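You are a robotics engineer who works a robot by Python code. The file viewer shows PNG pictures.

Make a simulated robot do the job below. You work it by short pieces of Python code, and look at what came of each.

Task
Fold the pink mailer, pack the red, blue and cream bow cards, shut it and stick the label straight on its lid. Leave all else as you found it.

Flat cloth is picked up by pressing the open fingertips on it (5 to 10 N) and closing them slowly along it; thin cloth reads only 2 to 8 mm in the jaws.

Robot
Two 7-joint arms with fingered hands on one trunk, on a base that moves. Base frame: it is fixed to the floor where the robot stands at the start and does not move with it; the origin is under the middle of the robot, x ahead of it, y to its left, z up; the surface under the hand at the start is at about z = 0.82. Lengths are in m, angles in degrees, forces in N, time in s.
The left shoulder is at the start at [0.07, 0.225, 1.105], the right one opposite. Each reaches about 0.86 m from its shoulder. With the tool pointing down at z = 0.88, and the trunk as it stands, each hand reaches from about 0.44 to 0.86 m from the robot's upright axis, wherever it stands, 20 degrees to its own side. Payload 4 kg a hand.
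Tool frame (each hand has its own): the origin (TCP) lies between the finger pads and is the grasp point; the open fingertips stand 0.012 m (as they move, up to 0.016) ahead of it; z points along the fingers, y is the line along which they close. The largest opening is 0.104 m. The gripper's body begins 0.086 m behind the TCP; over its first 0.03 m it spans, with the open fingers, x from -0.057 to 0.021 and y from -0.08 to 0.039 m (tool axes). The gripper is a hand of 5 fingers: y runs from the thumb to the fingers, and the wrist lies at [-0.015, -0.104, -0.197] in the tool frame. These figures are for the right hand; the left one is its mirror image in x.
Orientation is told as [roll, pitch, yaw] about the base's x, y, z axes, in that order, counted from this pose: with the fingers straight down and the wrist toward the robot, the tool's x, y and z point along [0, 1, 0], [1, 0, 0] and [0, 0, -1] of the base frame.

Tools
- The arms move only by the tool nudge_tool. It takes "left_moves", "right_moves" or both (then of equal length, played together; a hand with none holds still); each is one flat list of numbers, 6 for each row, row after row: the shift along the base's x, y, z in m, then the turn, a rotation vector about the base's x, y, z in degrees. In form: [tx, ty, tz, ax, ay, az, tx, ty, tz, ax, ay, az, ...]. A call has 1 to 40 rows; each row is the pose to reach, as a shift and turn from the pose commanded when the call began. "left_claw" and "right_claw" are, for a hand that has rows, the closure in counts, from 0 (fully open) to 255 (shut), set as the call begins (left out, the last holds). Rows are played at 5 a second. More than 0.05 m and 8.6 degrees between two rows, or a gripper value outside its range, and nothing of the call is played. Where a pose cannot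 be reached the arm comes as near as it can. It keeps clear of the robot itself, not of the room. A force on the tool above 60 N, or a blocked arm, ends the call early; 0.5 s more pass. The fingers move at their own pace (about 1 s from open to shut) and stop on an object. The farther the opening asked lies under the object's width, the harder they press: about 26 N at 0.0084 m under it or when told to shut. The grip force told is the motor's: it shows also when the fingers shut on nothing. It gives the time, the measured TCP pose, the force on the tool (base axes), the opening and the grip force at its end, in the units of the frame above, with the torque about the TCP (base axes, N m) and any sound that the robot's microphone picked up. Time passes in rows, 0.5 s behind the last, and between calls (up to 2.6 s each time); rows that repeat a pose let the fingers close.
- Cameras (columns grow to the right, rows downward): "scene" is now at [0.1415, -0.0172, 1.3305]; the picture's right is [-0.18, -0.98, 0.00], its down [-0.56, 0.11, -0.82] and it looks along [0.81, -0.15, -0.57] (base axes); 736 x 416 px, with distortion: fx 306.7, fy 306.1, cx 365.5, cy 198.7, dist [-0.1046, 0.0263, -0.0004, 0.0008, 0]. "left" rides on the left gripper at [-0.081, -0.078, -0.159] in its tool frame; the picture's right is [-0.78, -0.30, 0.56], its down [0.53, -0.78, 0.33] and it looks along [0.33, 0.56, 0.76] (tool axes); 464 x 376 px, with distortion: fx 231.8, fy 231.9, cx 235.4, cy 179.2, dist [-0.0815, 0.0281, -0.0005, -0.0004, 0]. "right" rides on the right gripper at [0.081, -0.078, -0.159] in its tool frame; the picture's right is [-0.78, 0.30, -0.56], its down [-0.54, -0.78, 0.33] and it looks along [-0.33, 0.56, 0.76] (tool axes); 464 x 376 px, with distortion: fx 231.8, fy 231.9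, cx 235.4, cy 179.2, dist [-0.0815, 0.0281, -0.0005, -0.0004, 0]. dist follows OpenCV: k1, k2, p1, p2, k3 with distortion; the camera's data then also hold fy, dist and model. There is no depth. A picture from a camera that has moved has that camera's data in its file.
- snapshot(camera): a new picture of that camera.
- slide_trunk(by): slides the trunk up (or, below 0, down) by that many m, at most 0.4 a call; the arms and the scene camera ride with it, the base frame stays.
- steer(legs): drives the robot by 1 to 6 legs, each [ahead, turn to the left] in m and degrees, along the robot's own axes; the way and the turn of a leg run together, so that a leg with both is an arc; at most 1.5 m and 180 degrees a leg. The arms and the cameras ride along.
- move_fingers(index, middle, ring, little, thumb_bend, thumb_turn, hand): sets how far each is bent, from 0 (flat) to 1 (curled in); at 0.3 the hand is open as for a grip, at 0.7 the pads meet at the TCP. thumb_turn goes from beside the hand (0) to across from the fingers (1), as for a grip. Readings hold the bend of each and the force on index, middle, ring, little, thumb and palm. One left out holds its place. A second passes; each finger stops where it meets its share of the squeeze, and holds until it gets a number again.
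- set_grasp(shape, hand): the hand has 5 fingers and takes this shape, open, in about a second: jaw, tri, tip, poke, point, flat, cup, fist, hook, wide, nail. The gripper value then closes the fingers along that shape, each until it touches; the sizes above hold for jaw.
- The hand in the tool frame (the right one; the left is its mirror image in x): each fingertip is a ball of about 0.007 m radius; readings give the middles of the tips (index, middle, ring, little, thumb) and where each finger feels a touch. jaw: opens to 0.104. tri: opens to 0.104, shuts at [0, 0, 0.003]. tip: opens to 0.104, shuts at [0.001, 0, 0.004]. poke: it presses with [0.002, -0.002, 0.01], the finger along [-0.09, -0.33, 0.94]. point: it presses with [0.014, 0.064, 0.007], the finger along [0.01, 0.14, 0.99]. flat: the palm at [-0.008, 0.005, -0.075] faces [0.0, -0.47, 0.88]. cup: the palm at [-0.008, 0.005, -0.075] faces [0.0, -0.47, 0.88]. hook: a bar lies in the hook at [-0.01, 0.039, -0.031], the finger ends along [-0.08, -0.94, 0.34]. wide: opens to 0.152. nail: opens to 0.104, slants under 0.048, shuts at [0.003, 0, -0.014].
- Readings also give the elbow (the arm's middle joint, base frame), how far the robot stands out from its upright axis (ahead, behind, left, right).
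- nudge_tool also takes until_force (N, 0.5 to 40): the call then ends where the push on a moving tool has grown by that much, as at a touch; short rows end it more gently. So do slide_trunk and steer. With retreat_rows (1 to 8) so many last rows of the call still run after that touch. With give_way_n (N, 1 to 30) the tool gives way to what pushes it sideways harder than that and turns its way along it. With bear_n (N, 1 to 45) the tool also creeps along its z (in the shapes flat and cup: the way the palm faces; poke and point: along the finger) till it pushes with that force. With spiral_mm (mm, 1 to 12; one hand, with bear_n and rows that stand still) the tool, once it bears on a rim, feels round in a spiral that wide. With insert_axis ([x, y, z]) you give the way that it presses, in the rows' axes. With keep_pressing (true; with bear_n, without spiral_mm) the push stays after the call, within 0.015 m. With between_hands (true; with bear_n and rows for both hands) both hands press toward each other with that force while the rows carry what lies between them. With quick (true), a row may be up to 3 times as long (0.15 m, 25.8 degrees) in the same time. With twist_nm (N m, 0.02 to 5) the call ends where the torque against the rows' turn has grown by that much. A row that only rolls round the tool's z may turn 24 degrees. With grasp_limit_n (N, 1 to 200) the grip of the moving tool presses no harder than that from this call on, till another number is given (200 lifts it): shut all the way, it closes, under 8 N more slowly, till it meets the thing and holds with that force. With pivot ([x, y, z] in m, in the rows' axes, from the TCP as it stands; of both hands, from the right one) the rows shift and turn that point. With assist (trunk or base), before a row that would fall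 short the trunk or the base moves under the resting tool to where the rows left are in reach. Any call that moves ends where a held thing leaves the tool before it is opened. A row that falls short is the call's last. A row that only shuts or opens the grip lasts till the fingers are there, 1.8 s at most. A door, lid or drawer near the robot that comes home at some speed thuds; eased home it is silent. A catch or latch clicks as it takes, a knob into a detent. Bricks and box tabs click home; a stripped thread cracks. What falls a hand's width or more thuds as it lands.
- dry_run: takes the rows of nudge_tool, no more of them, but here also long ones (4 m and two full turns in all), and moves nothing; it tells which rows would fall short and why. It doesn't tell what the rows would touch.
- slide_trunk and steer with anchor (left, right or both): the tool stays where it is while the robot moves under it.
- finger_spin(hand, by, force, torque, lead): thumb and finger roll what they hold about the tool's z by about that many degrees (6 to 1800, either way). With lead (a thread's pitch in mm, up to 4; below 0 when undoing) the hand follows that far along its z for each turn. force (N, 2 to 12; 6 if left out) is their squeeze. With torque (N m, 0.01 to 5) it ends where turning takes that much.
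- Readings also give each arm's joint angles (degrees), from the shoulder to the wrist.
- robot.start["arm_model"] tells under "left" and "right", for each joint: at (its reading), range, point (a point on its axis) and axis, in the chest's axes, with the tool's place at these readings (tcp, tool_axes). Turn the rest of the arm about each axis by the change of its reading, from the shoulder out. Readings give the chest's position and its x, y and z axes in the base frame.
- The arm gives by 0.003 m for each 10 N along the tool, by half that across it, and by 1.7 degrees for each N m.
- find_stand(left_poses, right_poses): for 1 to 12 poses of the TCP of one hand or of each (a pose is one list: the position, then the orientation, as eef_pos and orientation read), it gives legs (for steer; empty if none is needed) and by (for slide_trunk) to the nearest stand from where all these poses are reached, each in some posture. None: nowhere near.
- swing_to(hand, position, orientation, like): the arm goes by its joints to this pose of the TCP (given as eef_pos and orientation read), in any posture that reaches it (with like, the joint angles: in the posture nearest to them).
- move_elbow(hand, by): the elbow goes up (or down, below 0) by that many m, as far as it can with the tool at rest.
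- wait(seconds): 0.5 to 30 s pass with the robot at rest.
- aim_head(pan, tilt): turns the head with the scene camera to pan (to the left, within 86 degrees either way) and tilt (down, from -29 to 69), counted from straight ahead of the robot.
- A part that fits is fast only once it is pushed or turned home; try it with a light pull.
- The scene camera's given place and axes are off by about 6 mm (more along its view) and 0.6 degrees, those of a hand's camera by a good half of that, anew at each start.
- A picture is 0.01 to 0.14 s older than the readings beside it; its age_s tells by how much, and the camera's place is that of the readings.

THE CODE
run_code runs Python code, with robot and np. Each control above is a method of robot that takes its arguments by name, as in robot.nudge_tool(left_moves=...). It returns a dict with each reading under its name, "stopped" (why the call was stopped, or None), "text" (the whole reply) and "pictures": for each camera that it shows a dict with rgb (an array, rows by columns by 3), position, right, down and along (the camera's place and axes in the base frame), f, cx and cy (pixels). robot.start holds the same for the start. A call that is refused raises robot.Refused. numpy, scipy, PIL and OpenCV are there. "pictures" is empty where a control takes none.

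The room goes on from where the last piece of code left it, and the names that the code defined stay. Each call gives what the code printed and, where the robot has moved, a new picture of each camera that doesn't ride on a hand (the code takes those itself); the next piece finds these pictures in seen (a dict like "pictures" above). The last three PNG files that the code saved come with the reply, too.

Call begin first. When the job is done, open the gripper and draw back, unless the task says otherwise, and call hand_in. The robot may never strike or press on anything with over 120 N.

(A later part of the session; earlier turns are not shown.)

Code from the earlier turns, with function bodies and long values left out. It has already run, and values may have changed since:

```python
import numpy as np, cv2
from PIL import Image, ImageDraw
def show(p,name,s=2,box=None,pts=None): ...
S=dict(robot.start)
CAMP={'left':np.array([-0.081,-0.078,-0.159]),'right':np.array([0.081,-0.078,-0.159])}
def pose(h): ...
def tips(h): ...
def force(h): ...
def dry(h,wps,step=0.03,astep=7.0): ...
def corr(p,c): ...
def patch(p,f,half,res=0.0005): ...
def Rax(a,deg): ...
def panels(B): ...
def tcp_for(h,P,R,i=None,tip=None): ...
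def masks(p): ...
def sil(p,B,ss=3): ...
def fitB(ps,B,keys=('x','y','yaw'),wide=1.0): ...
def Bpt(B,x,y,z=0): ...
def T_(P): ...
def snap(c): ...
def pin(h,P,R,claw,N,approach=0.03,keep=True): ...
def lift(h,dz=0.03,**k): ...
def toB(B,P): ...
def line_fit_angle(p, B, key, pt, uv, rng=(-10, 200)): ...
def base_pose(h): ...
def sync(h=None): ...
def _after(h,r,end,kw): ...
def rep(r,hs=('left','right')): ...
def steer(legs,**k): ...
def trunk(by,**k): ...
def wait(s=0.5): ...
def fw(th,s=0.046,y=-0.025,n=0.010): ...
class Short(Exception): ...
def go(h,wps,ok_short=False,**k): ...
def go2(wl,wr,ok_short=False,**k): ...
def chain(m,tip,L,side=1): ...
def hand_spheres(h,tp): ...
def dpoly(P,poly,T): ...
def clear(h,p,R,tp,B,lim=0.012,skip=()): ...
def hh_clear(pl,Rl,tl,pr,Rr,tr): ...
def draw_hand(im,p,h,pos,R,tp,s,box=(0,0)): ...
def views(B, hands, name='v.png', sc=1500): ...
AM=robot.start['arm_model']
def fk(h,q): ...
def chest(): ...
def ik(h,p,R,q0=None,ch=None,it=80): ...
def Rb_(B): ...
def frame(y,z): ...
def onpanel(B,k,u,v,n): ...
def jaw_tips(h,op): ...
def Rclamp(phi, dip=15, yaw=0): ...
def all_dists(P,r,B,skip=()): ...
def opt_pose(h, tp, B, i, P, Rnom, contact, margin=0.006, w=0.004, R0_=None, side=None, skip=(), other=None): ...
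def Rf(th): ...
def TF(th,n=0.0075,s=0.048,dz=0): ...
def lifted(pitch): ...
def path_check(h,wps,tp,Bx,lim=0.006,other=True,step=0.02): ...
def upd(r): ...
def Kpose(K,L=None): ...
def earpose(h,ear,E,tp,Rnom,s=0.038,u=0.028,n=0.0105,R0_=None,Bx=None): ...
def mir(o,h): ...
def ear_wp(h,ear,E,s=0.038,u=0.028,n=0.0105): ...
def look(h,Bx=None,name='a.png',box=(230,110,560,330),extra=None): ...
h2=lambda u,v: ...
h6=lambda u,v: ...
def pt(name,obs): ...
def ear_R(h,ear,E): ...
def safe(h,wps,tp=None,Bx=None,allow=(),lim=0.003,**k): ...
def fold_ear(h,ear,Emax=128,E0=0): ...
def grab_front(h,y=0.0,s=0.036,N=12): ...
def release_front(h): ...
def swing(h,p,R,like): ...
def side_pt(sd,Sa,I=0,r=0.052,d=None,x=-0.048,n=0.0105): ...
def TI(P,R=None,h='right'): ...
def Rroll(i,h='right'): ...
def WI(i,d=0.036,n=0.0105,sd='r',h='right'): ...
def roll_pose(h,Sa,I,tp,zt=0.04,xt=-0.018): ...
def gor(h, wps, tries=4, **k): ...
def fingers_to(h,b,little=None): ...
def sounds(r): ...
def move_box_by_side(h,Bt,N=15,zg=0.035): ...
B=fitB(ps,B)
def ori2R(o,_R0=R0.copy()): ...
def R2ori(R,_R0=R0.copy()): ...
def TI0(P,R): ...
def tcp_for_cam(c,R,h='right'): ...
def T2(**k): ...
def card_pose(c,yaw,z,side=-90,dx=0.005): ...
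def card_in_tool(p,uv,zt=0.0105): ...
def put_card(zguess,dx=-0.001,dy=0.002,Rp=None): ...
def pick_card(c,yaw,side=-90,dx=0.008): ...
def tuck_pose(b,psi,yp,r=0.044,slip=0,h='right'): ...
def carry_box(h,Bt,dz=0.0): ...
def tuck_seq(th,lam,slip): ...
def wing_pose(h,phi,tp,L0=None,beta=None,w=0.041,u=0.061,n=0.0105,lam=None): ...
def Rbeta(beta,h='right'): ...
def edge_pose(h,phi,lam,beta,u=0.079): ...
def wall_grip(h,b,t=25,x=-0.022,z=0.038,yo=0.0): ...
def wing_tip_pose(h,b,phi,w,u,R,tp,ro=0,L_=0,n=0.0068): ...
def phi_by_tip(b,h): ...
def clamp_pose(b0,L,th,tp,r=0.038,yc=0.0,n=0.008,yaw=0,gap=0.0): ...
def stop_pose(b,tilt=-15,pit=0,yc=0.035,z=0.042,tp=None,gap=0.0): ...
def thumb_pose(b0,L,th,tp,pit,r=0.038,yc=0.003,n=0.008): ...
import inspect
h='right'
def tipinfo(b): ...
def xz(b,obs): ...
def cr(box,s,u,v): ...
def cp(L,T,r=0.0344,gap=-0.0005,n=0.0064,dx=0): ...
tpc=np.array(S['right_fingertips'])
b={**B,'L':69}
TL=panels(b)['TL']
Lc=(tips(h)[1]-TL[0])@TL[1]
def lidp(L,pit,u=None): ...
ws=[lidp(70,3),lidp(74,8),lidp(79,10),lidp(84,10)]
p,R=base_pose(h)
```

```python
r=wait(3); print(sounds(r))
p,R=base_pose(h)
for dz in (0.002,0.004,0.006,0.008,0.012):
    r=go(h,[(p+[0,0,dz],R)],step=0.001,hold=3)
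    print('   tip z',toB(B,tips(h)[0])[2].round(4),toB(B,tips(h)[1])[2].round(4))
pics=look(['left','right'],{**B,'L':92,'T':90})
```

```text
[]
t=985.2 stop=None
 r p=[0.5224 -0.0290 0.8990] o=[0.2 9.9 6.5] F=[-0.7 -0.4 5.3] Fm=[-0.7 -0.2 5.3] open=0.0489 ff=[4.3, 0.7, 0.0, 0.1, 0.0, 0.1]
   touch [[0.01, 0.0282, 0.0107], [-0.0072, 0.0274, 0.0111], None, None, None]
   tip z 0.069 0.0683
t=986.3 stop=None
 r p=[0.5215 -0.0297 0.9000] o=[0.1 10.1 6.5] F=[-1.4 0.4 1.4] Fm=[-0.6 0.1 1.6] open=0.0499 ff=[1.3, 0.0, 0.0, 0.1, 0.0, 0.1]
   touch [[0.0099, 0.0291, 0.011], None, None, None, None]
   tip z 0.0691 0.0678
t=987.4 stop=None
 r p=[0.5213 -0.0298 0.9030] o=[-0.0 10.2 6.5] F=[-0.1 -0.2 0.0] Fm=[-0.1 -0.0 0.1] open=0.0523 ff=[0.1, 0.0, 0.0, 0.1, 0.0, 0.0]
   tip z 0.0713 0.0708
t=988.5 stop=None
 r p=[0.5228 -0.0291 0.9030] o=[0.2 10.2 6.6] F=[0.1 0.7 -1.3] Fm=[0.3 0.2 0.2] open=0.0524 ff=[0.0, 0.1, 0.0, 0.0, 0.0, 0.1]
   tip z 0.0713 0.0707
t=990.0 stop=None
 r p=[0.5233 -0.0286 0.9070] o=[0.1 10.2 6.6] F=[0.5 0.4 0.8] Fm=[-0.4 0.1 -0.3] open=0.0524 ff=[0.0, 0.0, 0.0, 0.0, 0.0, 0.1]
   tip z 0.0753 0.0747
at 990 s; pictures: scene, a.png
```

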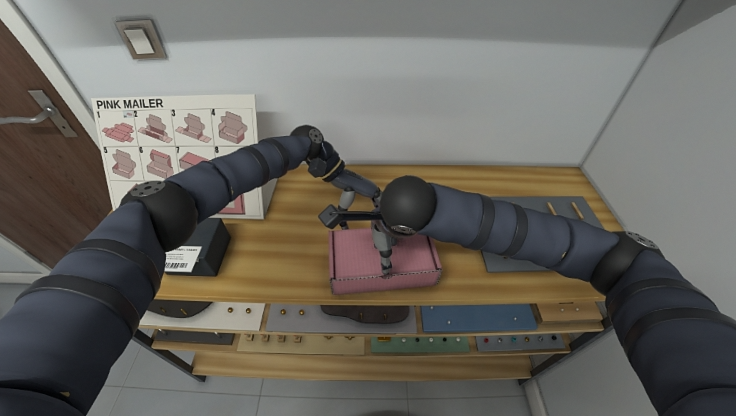

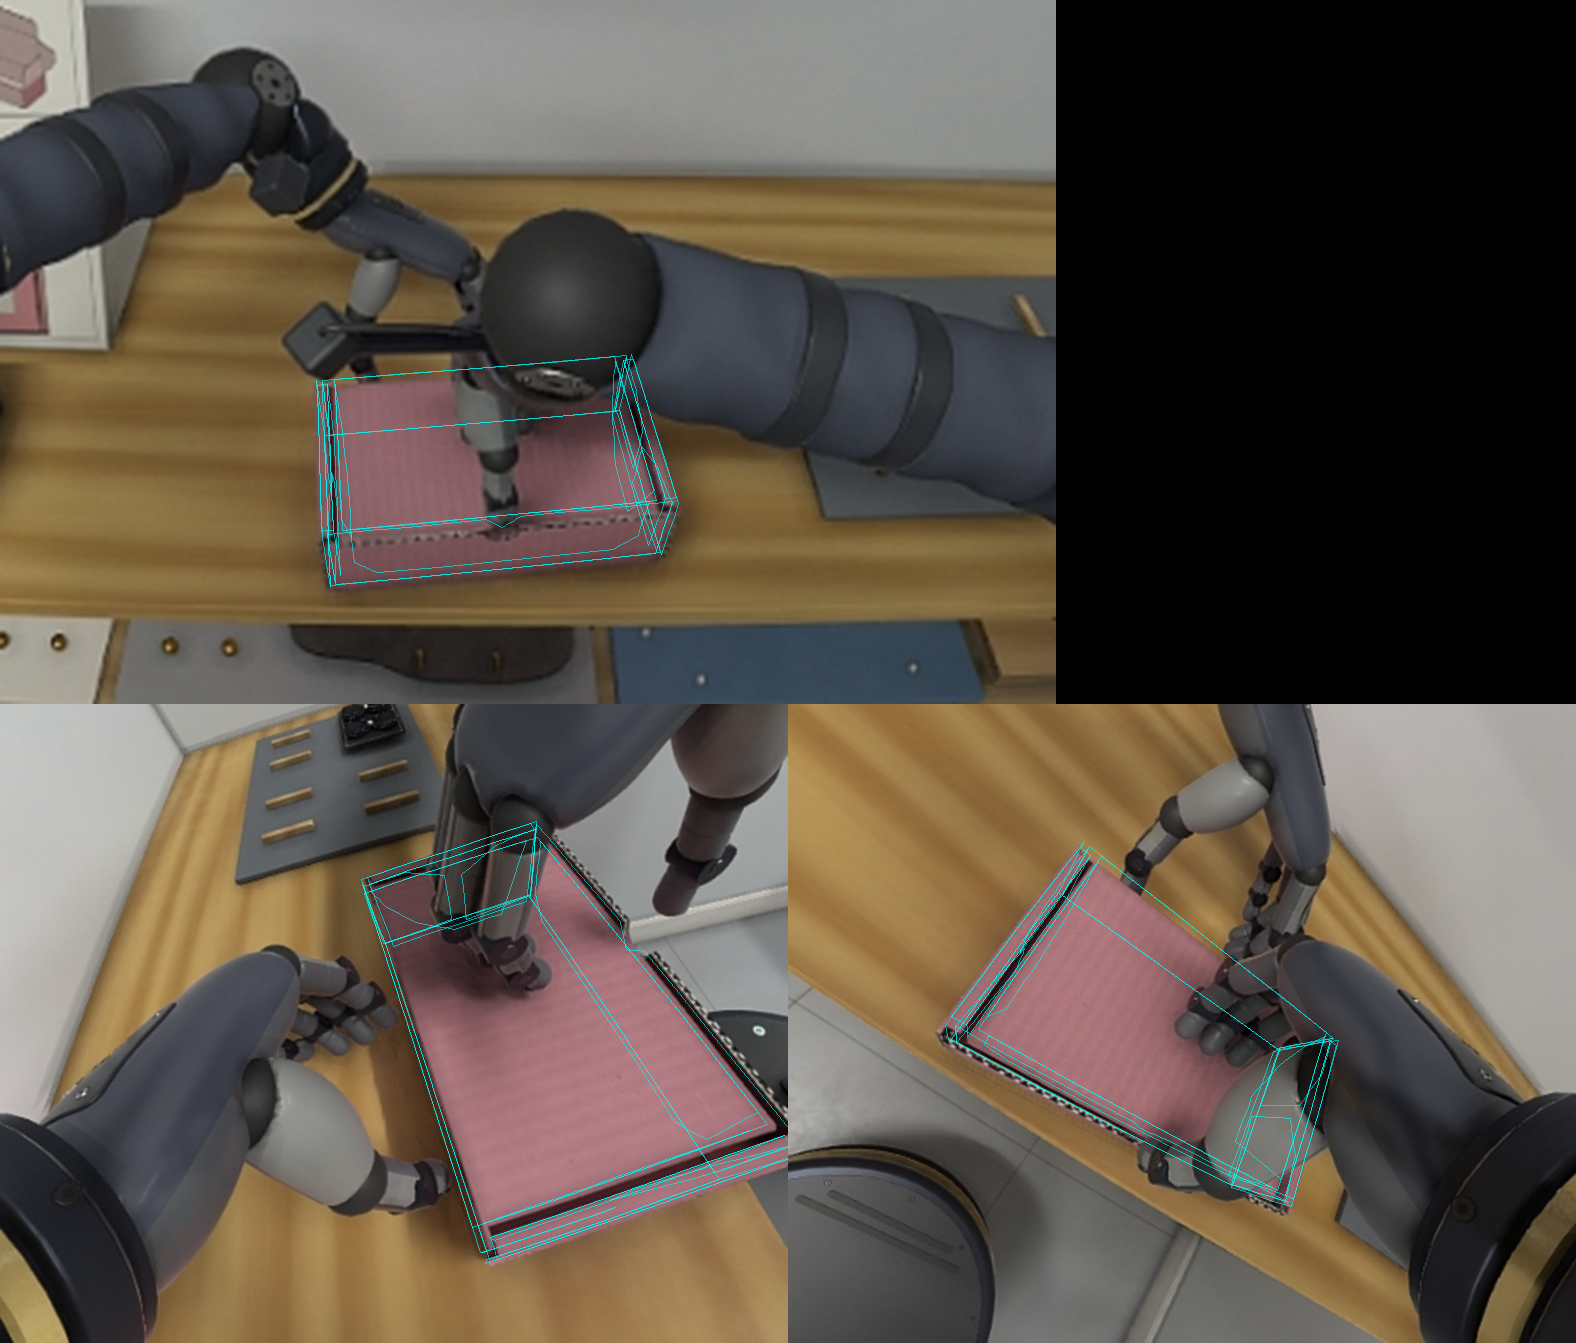

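```python
B.update(L=92,T=88,x=0.552)
p,R=base_pose('right')
r=go('right',[(p+[0,0,0.05],R),(np.array([0.53,-0.12,1.0]),ori2R([0,0,5]))],step=0.015)
pl,Rl=base_pose('left')
w1=(pl+[0.02,0,0.004],Rl)
w2=(pl+[0.03,0.02,0.06],ori2R([-12,0,-80]))
w3=(np.array([0.64,0.13,0.97]),ori2R([-12,0,-80]))
print(path_check('left',[w1,w2,w3],np.array(S['left_fingertips']),B,0.01)); print(dry('left',[w1,w2,w3]))
```

```text
t=992.8 stop=None
 r p=[0.5289 -0.1177 0.9991] o=[-0.1 0.3 5.2] F=[0.0 -0.1 0.5] open=0.0526 ff=[0.1, 0.0, 0.0, 0.1, 0.0, 0.0]
{'K': ('index_tip', 10, 0)}
every row is in reach
at 993 s; pictures: scene
```

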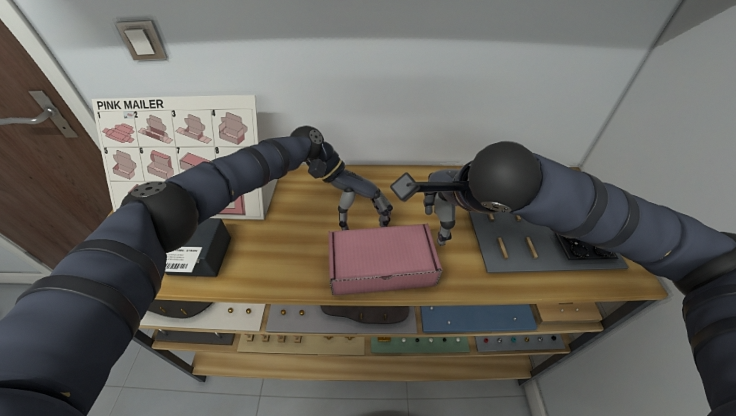

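```python
r=go('left',[w1,w2,w3],step=0.012)
pics=look(['left','right'],B)
B2=fitB(pics,B,['x','y','yaw'])
show(pics[2],'b.png',3,(100,80,464,376))
show(pics[0],'c.png',7,(315,205,455,305))
```

```text
t=996.7 stop=None
 l p=[0.6404 0.1310 0.9706] o=[-11.7 -0.2 -79.8] F=[-0.3 -0.1 -0.5] open=0.07 ff=[0.0, 0.0, 0.1, 0.1, 0.0, 0.0]
fit {'x': 0.5494, 'y': -0.0294, 'yaw': 6.19} cost 2545
at 997 s; pictures: scene, a.png, b.png, c.png
```

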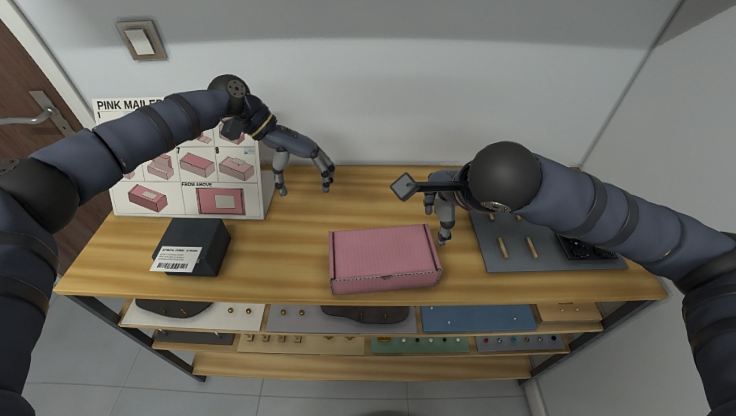

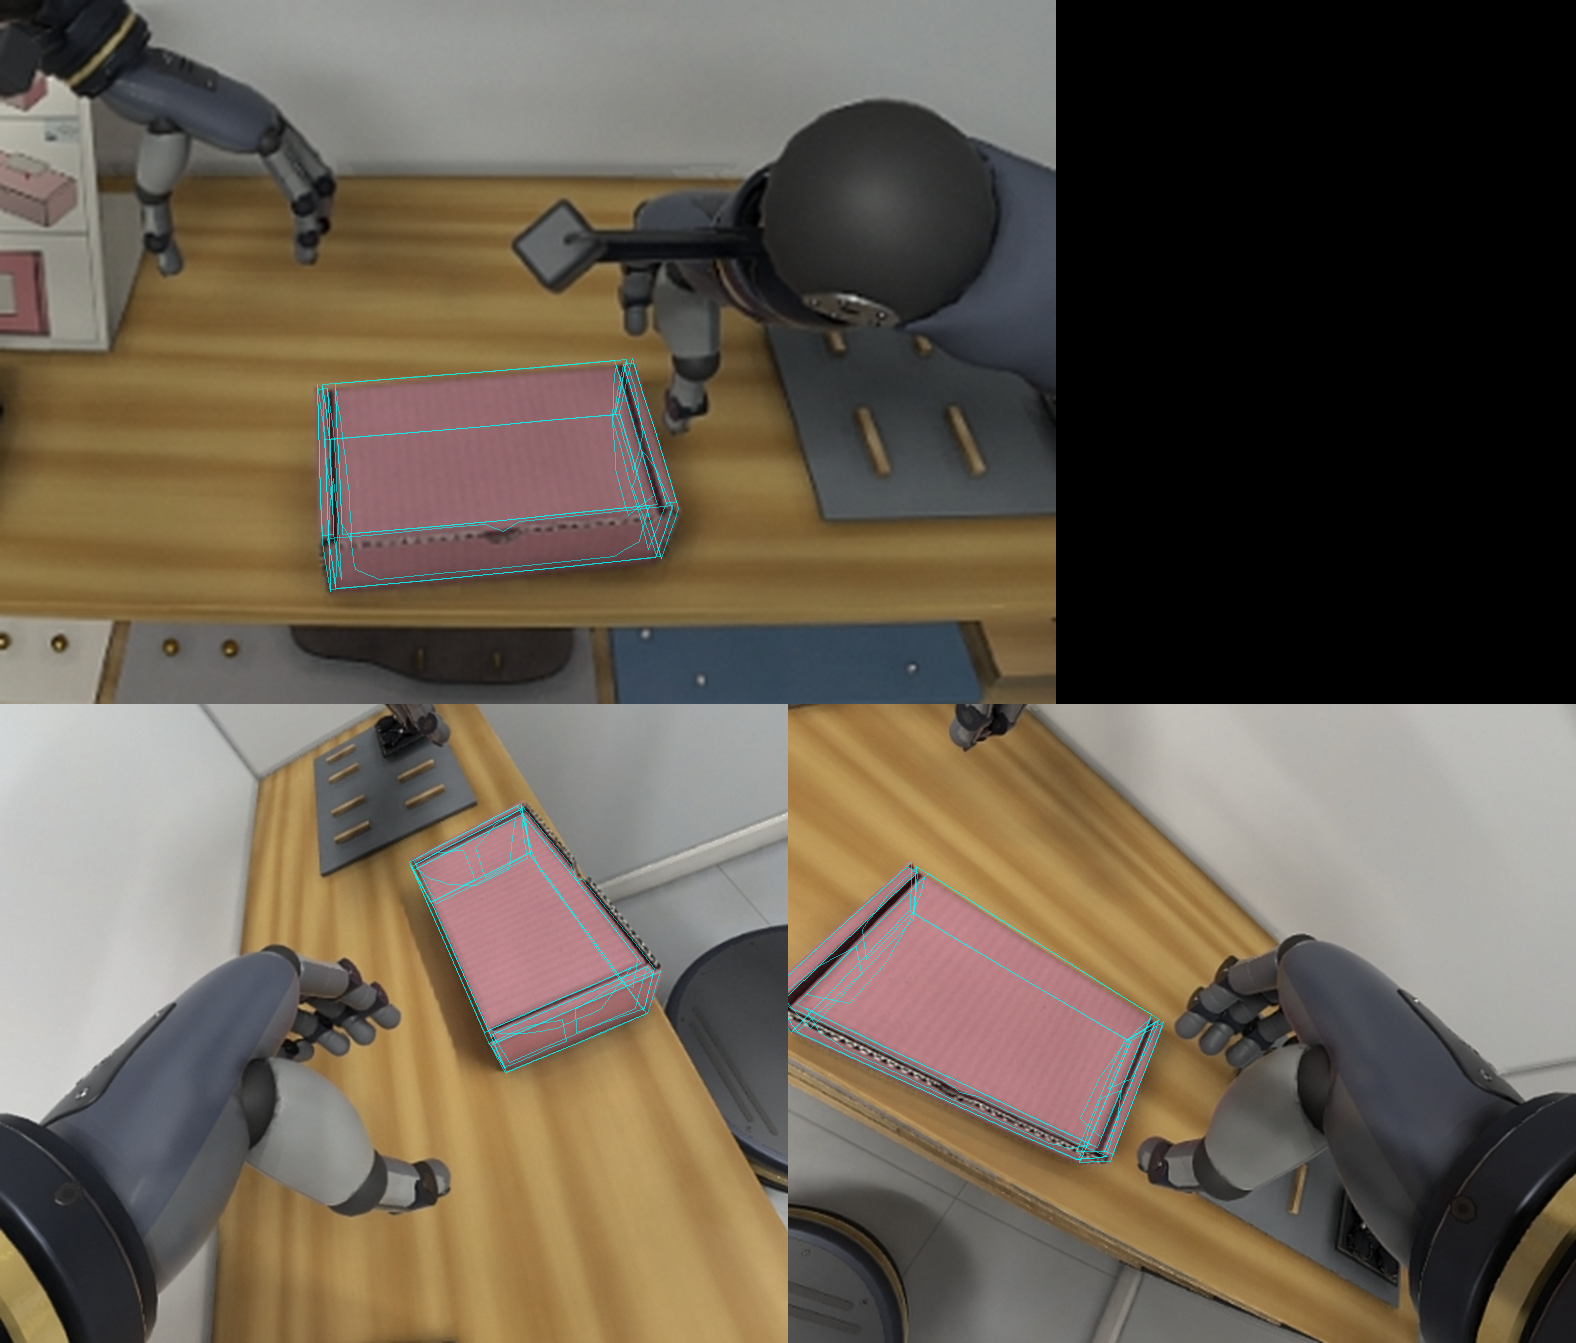

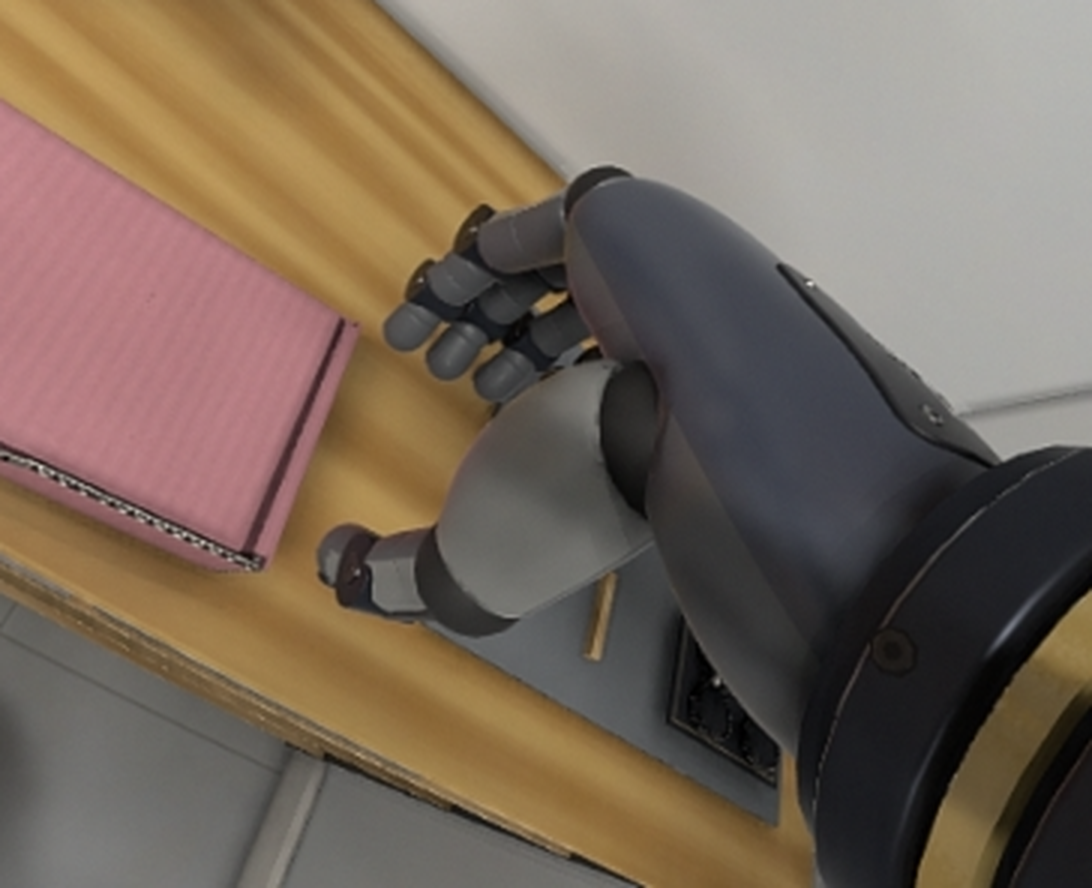

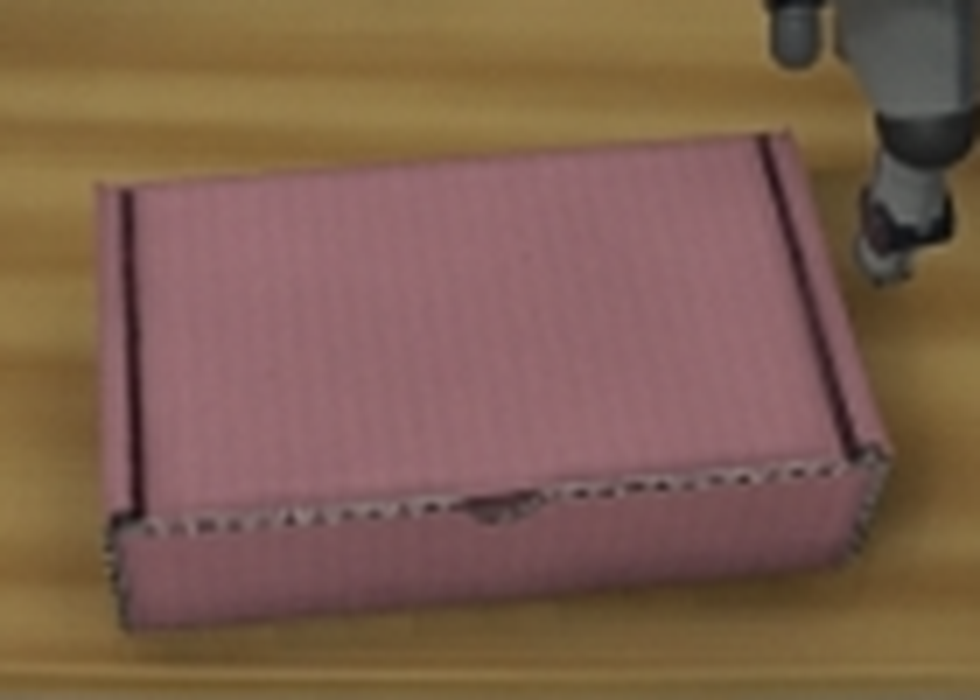

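```python
B.update(x=0.550,y=-0.0294,yaw=6.2)
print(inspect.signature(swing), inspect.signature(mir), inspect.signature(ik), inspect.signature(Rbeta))
print(CAMP)
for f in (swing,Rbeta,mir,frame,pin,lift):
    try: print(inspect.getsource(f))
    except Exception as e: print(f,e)
import os; print(sorted(os.listdir('.')))
print(S['left_joint angles'], S['left_elbow'])
```

```text
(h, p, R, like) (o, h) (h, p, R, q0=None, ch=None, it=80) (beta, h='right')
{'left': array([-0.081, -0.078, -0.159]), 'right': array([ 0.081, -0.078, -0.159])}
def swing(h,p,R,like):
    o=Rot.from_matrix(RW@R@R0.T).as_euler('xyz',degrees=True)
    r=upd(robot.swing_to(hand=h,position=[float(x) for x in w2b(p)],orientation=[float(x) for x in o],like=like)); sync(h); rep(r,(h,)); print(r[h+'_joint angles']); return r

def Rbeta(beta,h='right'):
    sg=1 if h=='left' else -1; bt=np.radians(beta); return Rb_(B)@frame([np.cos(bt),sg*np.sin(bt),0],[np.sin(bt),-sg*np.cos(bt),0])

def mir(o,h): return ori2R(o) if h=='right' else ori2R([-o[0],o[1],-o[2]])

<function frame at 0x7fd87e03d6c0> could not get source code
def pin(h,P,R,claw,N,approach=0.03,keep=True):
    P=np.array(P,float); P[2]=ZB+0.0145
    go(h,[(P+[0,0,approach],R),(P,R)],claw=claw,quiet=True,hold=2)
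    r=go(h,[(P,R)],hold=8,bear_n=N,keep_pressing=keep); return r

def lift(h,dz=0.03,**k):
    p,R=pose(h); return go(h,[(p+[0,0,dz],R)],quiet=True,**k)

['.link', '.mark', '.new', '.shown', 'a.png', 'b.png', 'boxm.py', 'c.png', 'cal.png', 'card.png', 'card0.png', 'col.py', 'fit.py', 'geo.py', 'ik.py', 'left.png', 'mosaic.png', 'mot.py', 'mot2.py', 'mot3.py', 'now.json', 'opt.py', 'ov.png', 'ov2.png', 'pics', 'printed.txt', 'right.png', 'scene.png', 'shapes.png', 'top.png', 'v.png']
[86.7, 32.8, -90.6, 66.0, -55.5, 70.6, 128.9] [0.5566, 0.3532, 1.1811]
at 997 s; pictures: none, as the robot has not moved
```

View card.png

```text
The path card.png is not an absolute path, it should start with `/`. Maybe you meant /card.png?
```

```python
print(os.getcwd())
im=Image.open('card.png'); print(im.size); im.save('a.png')
im=Image.open('card0.png'); print(im.size); im.save('b.png')
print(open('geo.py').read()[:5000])
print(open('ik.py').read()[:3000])
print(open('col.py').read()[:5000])
```

```text
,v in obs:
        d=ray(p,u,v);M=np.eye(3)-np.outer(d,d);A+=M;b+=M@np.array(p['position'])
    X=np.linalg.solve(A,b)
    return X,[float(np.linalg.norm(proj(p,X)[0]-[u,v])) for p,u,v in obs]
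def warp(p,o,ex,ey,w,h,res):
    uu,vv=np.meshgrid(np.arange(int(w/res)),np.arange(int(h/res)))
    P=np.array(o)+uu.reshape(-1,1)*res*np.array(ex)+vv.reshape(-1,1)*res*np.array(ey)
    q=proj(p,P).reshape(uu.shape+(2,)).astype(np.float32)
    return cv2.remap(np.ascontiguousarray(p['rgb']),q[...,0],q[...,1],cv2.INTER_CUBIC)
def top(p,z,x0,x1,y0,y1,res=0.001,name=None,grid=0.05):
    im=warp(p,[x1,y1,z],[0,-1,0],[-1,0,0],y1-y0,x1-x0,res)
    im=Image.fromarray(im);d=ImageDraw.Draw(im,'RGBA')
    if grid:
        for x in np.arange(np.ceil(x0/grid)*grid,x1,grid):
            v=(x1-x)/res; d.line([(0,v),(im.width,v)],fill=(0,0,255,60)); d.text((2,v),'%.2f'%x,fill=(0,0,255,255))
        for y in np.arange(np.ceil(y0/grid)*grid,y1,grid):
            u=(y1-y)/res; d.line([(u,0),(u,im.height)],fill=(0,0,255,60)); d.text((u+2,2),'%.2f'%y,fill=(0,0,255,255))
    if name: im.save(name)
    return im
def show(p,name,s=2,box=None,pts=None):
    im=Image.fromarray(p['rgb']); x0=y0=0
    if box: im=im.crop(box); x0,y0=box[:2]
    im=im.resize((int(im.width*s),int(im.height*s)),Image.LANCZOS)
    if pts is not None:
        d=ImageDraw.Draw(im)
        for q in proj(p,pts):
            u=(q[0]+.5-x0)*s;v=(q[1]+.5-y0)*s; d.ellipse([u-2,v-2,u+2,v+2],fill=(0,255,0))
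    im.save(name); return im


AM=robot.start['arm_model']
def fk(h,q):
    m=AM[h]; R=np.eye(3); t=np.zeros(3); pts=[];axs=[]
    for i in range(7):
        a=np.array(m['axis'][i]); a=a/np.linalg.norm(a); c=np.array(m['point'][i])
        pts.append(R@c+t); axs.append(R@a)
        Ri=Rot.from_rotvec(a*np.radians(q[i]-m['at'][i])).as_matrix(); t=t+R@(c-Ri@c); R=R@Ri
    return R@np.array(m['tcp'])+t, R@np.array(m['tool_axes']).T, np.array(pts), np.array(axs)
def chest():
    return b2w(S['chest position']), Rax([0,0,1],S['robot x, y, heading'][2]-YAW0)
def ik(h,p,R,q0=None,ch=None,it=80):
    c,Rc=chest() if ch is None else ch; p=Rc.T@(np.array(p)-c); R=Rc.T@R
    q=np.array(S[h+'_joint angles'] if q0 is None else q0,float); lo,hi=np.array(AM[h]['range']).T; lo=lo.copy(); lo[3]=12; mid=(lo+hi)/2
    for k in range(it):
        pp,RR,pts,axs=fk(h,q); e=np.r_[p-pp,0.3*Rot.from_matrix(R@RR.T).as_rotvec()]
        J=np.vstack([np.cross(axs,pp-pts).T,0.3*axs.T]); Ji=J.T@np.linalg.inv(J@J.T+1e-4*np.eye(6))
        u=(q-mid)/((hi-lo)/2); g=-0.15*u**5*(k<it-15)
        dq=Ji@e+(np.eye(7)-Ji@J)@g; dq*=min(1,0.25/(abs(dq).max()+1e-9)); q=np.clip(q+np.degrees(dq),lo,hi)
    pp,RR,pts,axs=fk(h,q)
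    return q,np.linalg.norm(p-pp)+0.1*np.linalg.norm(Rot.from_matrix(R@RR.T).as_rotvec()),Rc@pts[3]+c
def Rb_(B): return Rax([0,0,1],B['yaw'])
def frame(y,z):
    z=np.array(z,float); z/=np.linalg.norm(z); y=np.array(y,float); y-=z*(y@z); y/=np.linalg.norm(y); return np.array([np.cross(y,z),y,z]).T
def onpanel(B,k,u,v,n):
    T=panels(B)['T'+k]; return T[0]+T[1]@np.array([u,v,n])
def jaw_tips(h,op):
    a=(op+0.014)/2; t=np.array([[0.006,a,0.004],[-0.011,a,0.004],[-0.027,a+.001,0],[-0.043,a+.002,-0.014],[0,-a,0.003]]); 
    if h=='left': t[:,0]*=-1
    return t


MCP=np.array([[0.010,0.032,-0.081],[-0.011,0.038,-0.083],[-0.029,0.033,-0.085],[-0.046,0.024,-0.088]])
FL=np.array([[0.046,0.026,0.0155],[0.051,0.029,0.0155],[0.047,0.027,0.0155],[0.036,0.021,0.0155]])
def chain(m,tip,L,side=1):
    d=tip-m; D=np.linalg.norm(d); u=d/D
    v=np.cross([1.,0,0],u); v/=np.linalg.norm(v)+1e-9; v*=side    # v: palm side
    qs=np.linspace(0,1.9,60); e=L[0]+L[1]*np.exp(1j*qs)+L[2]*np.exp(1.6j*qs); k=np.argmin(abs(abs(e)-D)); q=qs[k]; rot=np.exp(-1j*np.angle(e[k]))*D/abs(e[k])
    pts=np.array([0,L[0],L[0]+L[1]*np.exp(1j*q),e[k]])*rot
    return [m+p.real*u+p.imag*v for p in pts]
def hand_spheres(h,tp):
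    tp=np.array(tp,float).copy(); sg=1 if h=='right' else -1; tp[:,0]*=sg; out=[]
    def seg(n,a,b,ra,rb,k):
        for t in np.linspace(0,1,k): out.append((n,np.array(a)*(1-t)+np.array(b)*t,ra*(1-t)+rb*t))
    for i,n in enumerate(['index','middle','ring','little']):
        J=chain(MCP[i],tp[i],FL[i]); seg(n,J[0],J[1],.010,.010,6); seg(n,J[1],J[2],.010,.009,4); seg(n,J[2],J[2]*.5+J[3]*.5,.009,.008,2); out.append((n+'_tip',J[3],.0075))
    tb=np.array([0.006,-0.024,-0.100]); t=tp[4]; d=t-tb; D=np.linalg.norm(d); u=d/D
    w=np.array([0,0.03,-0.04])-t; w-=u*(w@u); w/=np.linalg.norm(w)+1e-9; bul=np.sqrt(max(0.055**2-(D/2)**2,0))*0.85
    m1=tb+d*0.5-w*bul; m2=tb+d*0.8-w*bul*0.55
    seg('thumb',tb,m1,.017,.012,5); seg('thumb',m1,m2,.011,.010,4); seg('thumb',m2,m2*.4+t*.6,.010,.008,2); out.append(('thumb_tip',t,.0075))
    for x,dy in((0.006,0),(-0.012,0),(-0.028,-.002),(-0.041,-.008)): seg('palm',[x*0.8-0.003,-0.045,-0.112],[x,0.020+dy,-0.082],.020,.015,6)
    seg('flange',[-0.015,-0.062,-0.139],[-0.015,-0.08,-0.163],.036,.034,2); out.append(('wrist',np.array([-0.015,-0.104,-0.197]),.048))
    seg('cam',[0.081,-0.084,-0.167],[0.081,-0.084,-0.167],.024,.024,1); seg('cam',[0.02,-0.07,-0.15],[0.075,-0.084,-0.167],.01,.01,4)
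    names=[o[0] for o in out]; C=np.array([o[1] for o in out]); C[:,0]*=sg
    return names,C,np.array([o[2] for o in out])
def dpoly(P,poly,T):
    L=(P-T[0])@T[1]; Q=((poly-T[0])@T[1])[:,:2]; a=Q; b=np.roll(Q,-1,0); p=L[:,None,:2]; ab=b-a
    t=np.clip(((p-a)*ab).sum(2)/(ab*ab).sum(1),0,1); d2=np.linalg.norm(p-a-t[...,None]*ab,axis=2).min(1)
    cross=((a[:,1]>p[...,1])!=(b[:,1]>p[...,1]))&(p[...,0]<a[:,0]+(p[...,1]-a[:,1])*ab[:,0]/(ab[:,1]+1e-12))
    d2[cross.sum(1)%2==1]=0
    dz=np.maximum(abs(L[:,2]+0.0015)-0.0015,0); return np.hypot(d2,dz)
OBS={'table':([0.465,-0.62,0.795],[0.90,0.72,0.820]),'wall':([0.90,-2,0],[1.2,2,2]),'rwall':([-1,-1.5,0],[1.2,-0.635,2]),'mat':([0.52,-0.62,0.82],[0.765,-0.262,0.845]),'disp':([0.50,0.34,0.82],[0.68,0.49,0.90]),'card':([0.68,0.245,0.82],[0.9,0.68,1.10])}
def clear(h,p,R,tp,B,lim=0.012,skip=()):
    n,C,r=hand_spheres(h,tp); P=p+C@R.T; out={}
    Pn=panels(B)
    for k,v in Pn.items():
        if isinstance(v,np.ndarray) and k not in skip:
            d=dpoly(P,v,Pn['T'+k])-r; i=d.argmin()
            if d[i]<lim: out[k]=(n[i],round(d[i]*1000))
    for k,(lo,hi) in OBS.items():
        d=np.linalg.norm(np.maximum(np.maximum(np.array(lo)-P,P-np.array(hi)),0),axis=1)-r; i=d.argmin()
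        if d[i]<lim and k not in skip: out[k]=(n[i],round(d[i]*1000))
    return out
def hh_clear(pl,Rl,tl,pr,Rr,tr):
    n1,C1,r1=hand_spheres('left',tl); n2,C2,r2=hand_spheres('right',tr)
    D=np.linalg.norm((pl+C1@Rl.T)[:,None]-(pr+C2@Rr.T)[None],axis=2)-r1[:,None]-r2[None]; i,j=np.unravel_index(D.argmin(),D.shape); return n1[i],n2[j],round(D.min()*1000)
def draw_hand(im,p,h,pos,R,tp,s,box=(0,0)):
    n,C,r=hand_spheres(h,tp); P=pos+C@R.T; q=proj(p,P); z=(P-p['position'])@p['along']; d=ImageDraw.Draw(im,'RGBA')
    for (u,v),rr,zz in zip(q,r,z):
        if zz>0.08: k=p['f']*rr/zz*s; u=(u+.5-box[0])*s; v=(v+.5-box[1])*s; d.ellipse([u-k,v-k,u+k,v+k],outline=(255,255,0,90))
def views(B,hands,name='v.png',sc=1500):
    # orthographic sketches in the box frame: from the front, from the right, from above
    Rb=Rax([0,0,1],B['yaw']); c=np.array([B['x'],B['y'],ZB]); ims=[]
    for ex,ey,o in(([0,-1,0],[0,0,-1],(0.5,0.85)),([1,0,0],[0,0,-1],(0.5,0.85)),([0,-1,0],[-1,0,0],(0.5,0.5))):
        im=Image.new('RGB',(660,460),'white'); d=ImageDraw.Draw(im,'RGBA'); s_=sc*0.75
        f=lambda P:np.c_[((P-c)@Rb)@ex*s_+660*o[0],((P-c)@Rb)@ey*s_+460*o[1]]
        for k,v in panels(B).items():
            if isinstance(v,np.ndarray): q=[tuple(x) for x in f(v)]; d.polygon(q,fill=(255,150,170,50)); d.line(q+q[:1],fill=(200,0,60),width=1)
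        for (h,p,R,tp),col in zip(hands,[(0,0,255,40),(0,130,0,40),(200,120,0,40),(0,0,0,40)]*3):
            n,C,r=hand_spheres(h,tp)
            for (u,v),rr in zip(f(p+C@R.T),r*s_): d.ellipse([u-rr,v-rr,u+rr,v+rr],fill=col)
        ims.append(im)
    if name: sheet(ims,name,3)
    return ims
at 997 s; pictures: a.png, b.png
```

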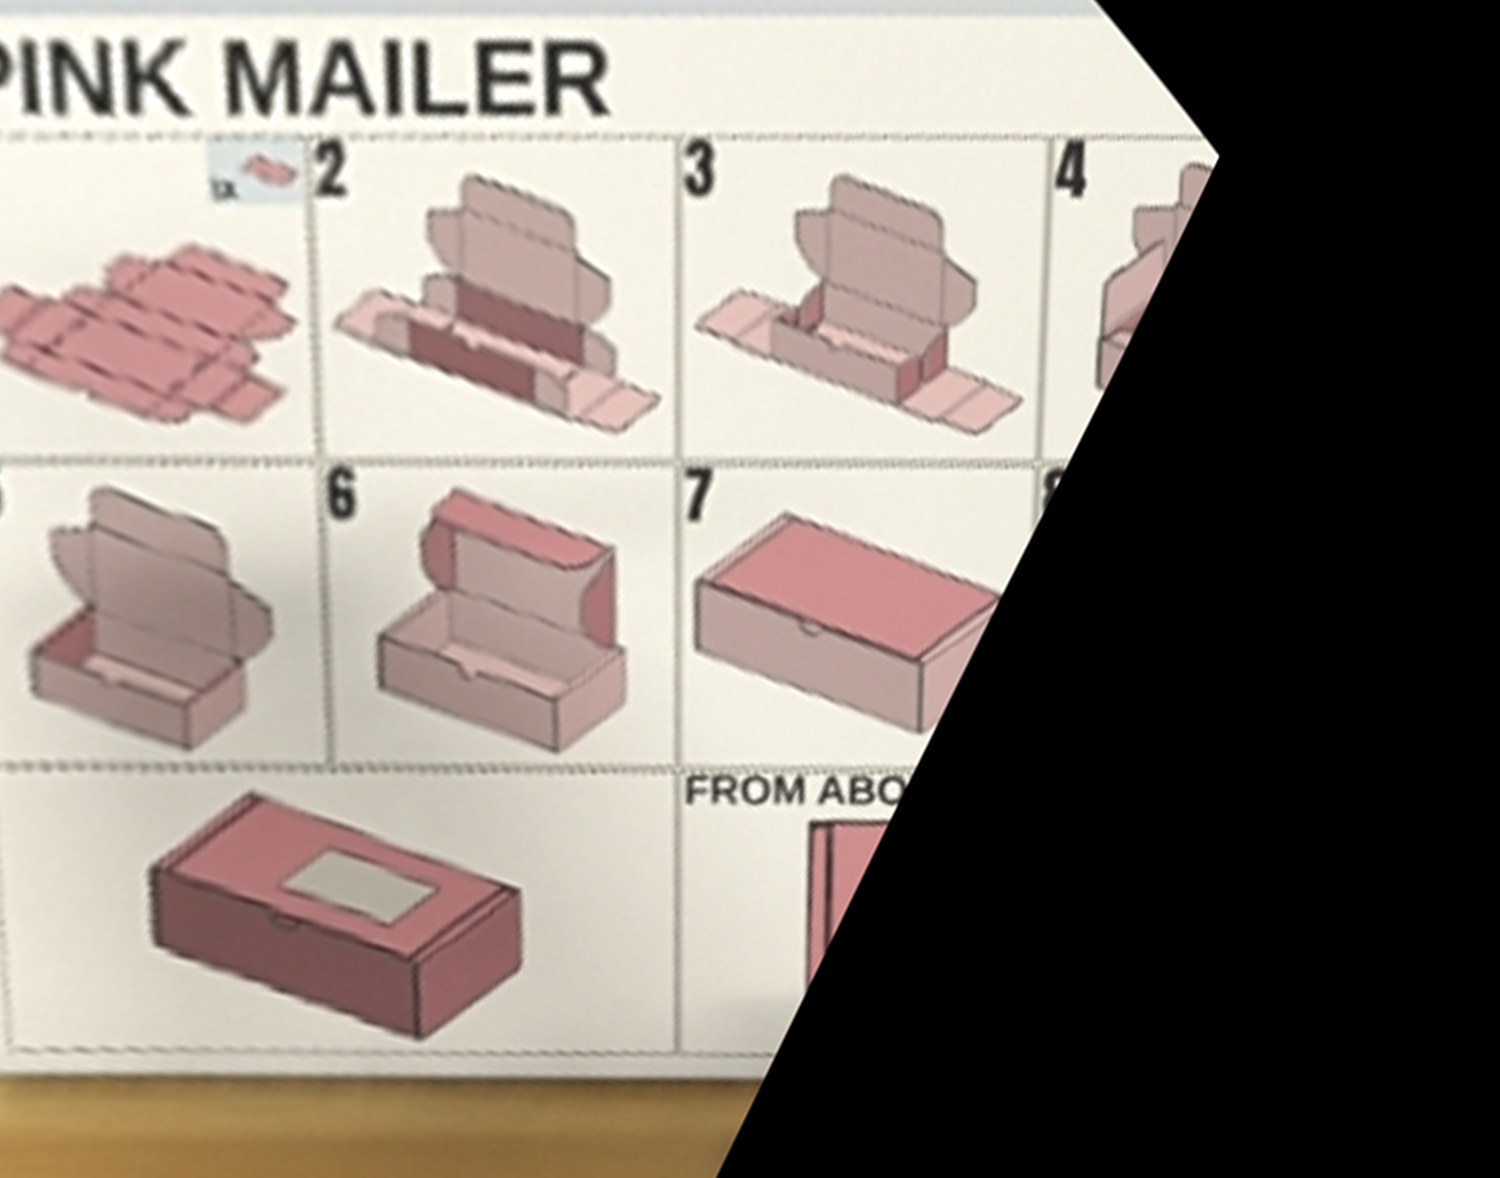

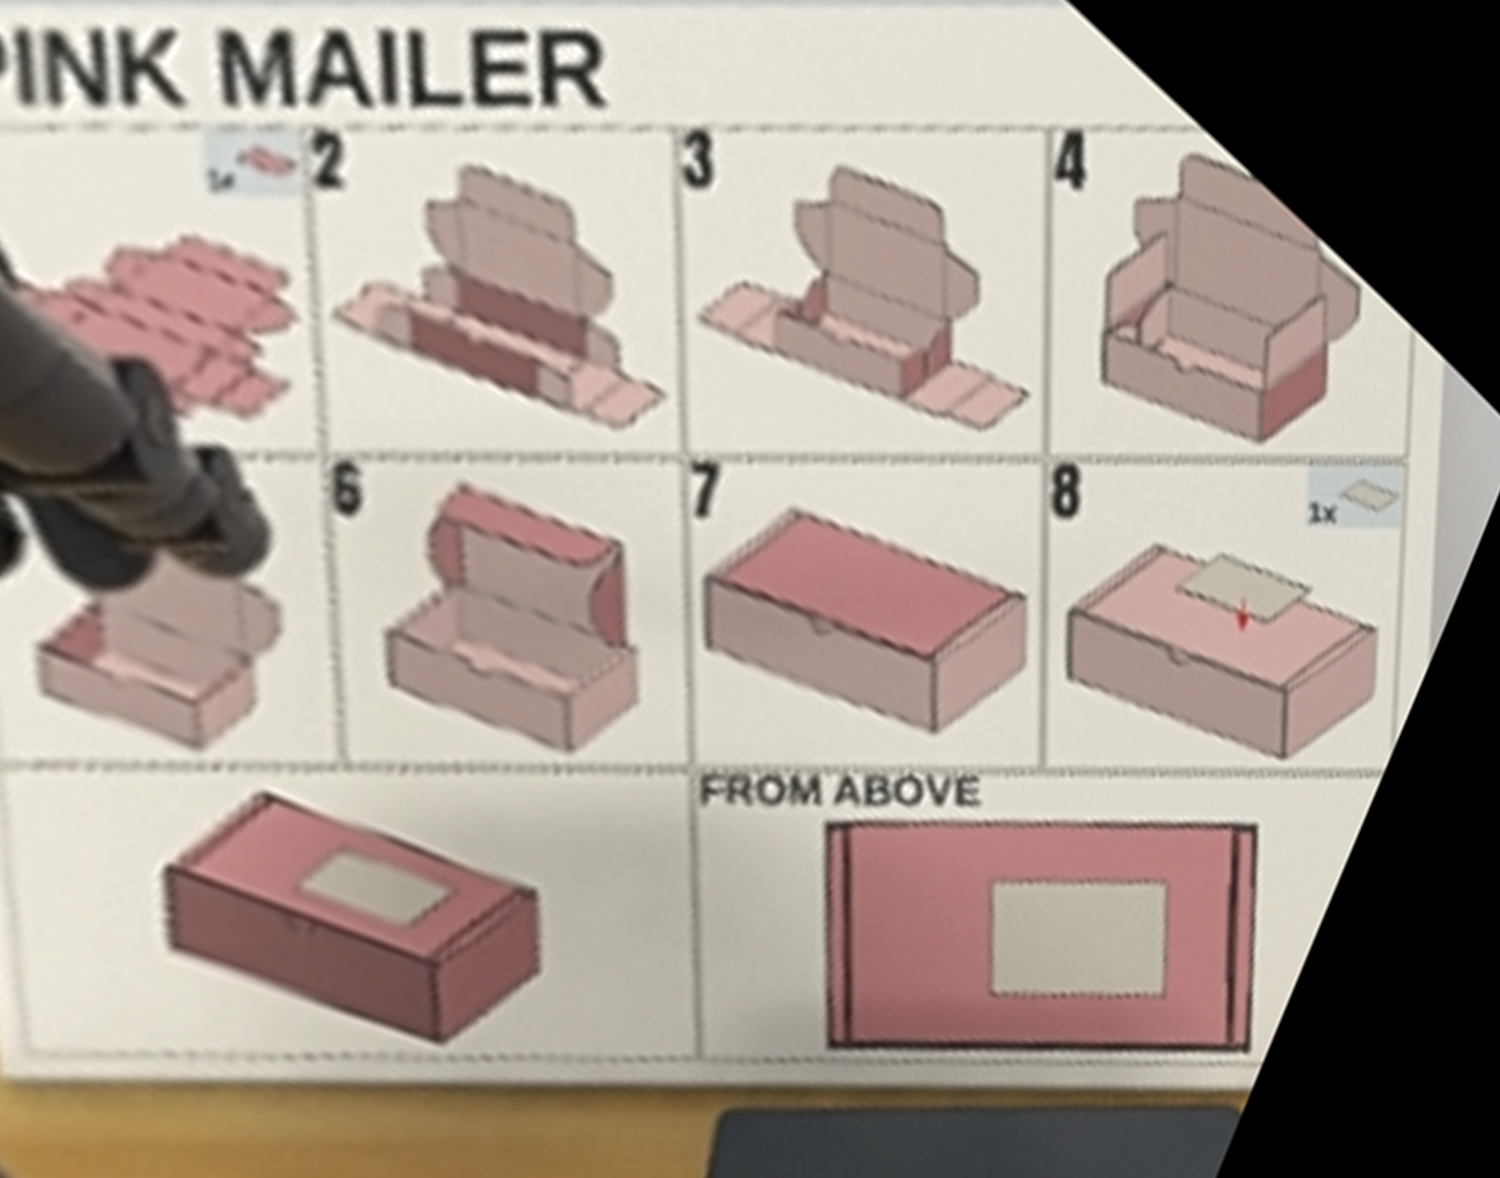

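```python
def Rlab(t,yaw=0):   # fingers on top, thumb under; z ahead, tilted down by t
    t=np.radians(t); return Rax([0,0,1],yaw)@frame([np.sin(t),0,np.cos(t)],[np.cos(t),0,-np.sin(t)])
print(R2ori(Rlab(0)),R2ori(Rlab(30)))
c,Rc=chest(); print(c)
print(AM['left']['range'])
for dx in (0,-0.05,-0.1,-0.15):
  for dz in (0,-0.08):
    ch=(c+[dx,0,dz],Rc); out=[]
    for P,R in [((0.49,0.39,0.897),Rlab(0)),((0.43,0.39,0.897),Rlab(0)),((0.53,-0.05,0.915),Rlab(30,6)),((0.47,-0.055,0.92),Rlab(25,6))]:
        q,e,el=ik('left',np.array(P),R,[20,30,-20,100,20,-20,0],ch)
        out.append((np.round(q).astype(int).tolist(),round(e*1000)))
    print(dx,dz,out)
```

```text
solution.py:74: UserWarning: Gimbal lock detected. Setting third angle to zero since it is not possible to uniquely determine all angles.
[  0. -90.   0.] [  0. -60.   0.]
[ 5.26946865e-02 -5.65698032e-04  1.19590000e+00]
[[-66.0, 170.0], [-23.0, 147.0], [-147.0, 147.0], [2.0, 144.0], [-164.0, 164.0], [-115.0, 115.0], [-172.0, 172.0]]
0 0 [([-24, 23, 8, 92, 18, 57, 9], 0), ([-34, 20, 13, 97, 14, 60, 13], 0), ([-6, -8, -50, 101, 81, 51, -101], 0), ([-14, -5, -55, 104, 68, 55, -94], 0)]
0 -0.08 [([-28, 22, 16, 108, 17, 43, 12], 0), ([-37, 16, 22, 113, 11, 47, 19], 0), ([-29, -23, -36, 113, 57, 18, -105], 80), ([-15, -10, -56, 115, 75, 51, -111], 0)]
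-0.05 0 [([-15, 25, 4, 86, 20, 55, 7], 0), ([-26, 23, 9, 93, 18, 57, 10], 0), ([0, -10, -45, 95, 85, 49, -101], 0), ([-6, -7, -52, 99, 74, 54, -95], 0)]
-0.05 -0.08 [([-19, 25, 11, 102, 20, 41, 8], 0), ([-30, 22, 17, 109, 17, 44, 13], 0), ([-26, -23, -23, 110, -4, 5, -49], 163), ([-8, -13, -51, 110, 80, 48, -112], 0)]
-0.1 0 [([-6, 25, 0, 79, 21, 54, 7], 0), ([-17, 25, 5, 87, 20, 55, 8], 0), ([6, -14, -40, 88, 85, 44, -99], 0), ([2, -7, -50, 94, 80, 53, -94], 0)]
-0.1 -0.08 [([-10, 26, 6, 95, 22, 39, 6], 0), ([-21, 25, 12, 104, 20, 41, 9], 0), ([-12, -23, -12, 105, -45, 1, -10], 193), ([-7, -21, -40, 105, 77, 37, -110], 0)]
-0.15 0 [([3, 25, -5, 70, 21, 54, 7], 0), ([-8, 25, 0, 80, 21, 54, 7], 0), ([12, -18, -33, 79, 82, 39, -95], 0), ([10, -8, -48, 86, 84, 53, -93], 0)]
-0.15 -0.08 [([0, 27, 1, 87, 23, 39, 6], 0), ([-12, 26, 7, 97, 22, 40, 7], 0), ([29, -5, -53, 90, -66, -62, 71], 0), ([-6, -23, -28, 99, 65, 23, -103], 65)]
at 997 s; pictures: none, as the robot has not moved
```

```python
r=go('right',[(np.array([0.52,-0.28,1.03]),ori2R([0,-10,5]))],step=0.025)
wl=[(np.array([0.58,0.13,1.05]),ori2R([-12,0,-80]))]
print(dry('left',wl))
r=go('left',wl,step=0.025)
r=steer([[-0.10,0]])
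print(chest(), pose('left')[0], pose('right')[0], S['left_joint angles'])
```

```text
t=998.6 stop=None
 r p=[0.5188 -0.2807 1.0306] o=[-0.2 -9.8 5.1] F=[-0.0 0.6 0.0] open=0.0526 ff=[0.0, 0.1, 0.0, 0.0, 0.1, 0.0]
every row is in reach
t=1000.0 stop=None
 l p=[0.5800 0.1303 1.0498] o=[-11.9 -0.2 -79.9] F=[0.5 0.4 -0.5] open=0.07 ff=[0.1, 0.0, 0.0, 0.1, 0.0, 0.1]
robot [-0.0506 -0.0035] 0.7 None
(array([-0.04623497, -0.00275274,  1.1958    ]), array([[ 0.99992537, -0.012217  ,  0.        ],
       [ 0.012217  ,  0.99992537,  0.        ],
       [ 0.        ,  0.        ,  1.        ]])) [0.48111073 0.12720403 1.0492    ] [ 0.42020639 -0.28228178  1.0299    ] [94.6, 42.0, -89.4, 85.1, -55.2, 71.2, 142.0]
at 1002 s; pictures: scene
```

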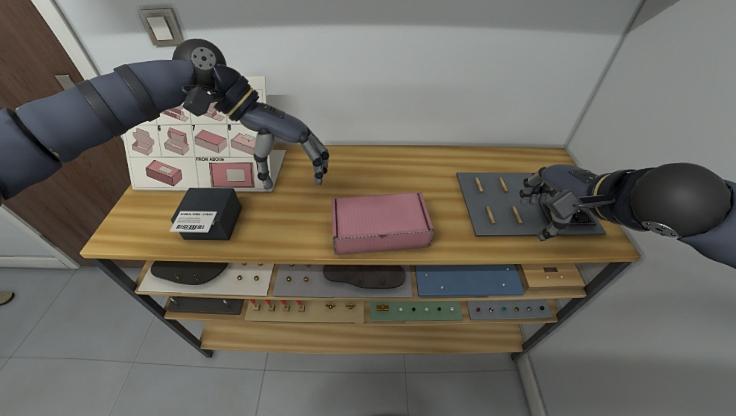

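```python
P=np.array([0.42,0.30,1.04]); R=Rlab(30)
q,e,el=ik('left',P,R,[10,30,-10,100,20,20,0]); print(q.round(),e,el)
r=swing('left',P,R,[float(x) for x in q])
pl=snap('left'); show(pl,'b.png',2.5)
```

```text
[-20.  15.  17. 142.  20. -27.   3.] 2.5879870013412935e-16 [-0.07136159  0.31450008  0.89185278]
t=1006.1 stop=None
 l p=[0.4196 0.2998 1.0386] o=[-0.4 -60.1 0.1] F=[0.1 -0.6 1.1] open=0.0699 ff=[0.0, 0.0, 0.0, 0.0, 0.0, 0.0]
[-27.8, 54.2, 3.4, 141.4, -42.3, -36.7, 86.2]
at 1006 s; pictures: scene, b.png
```

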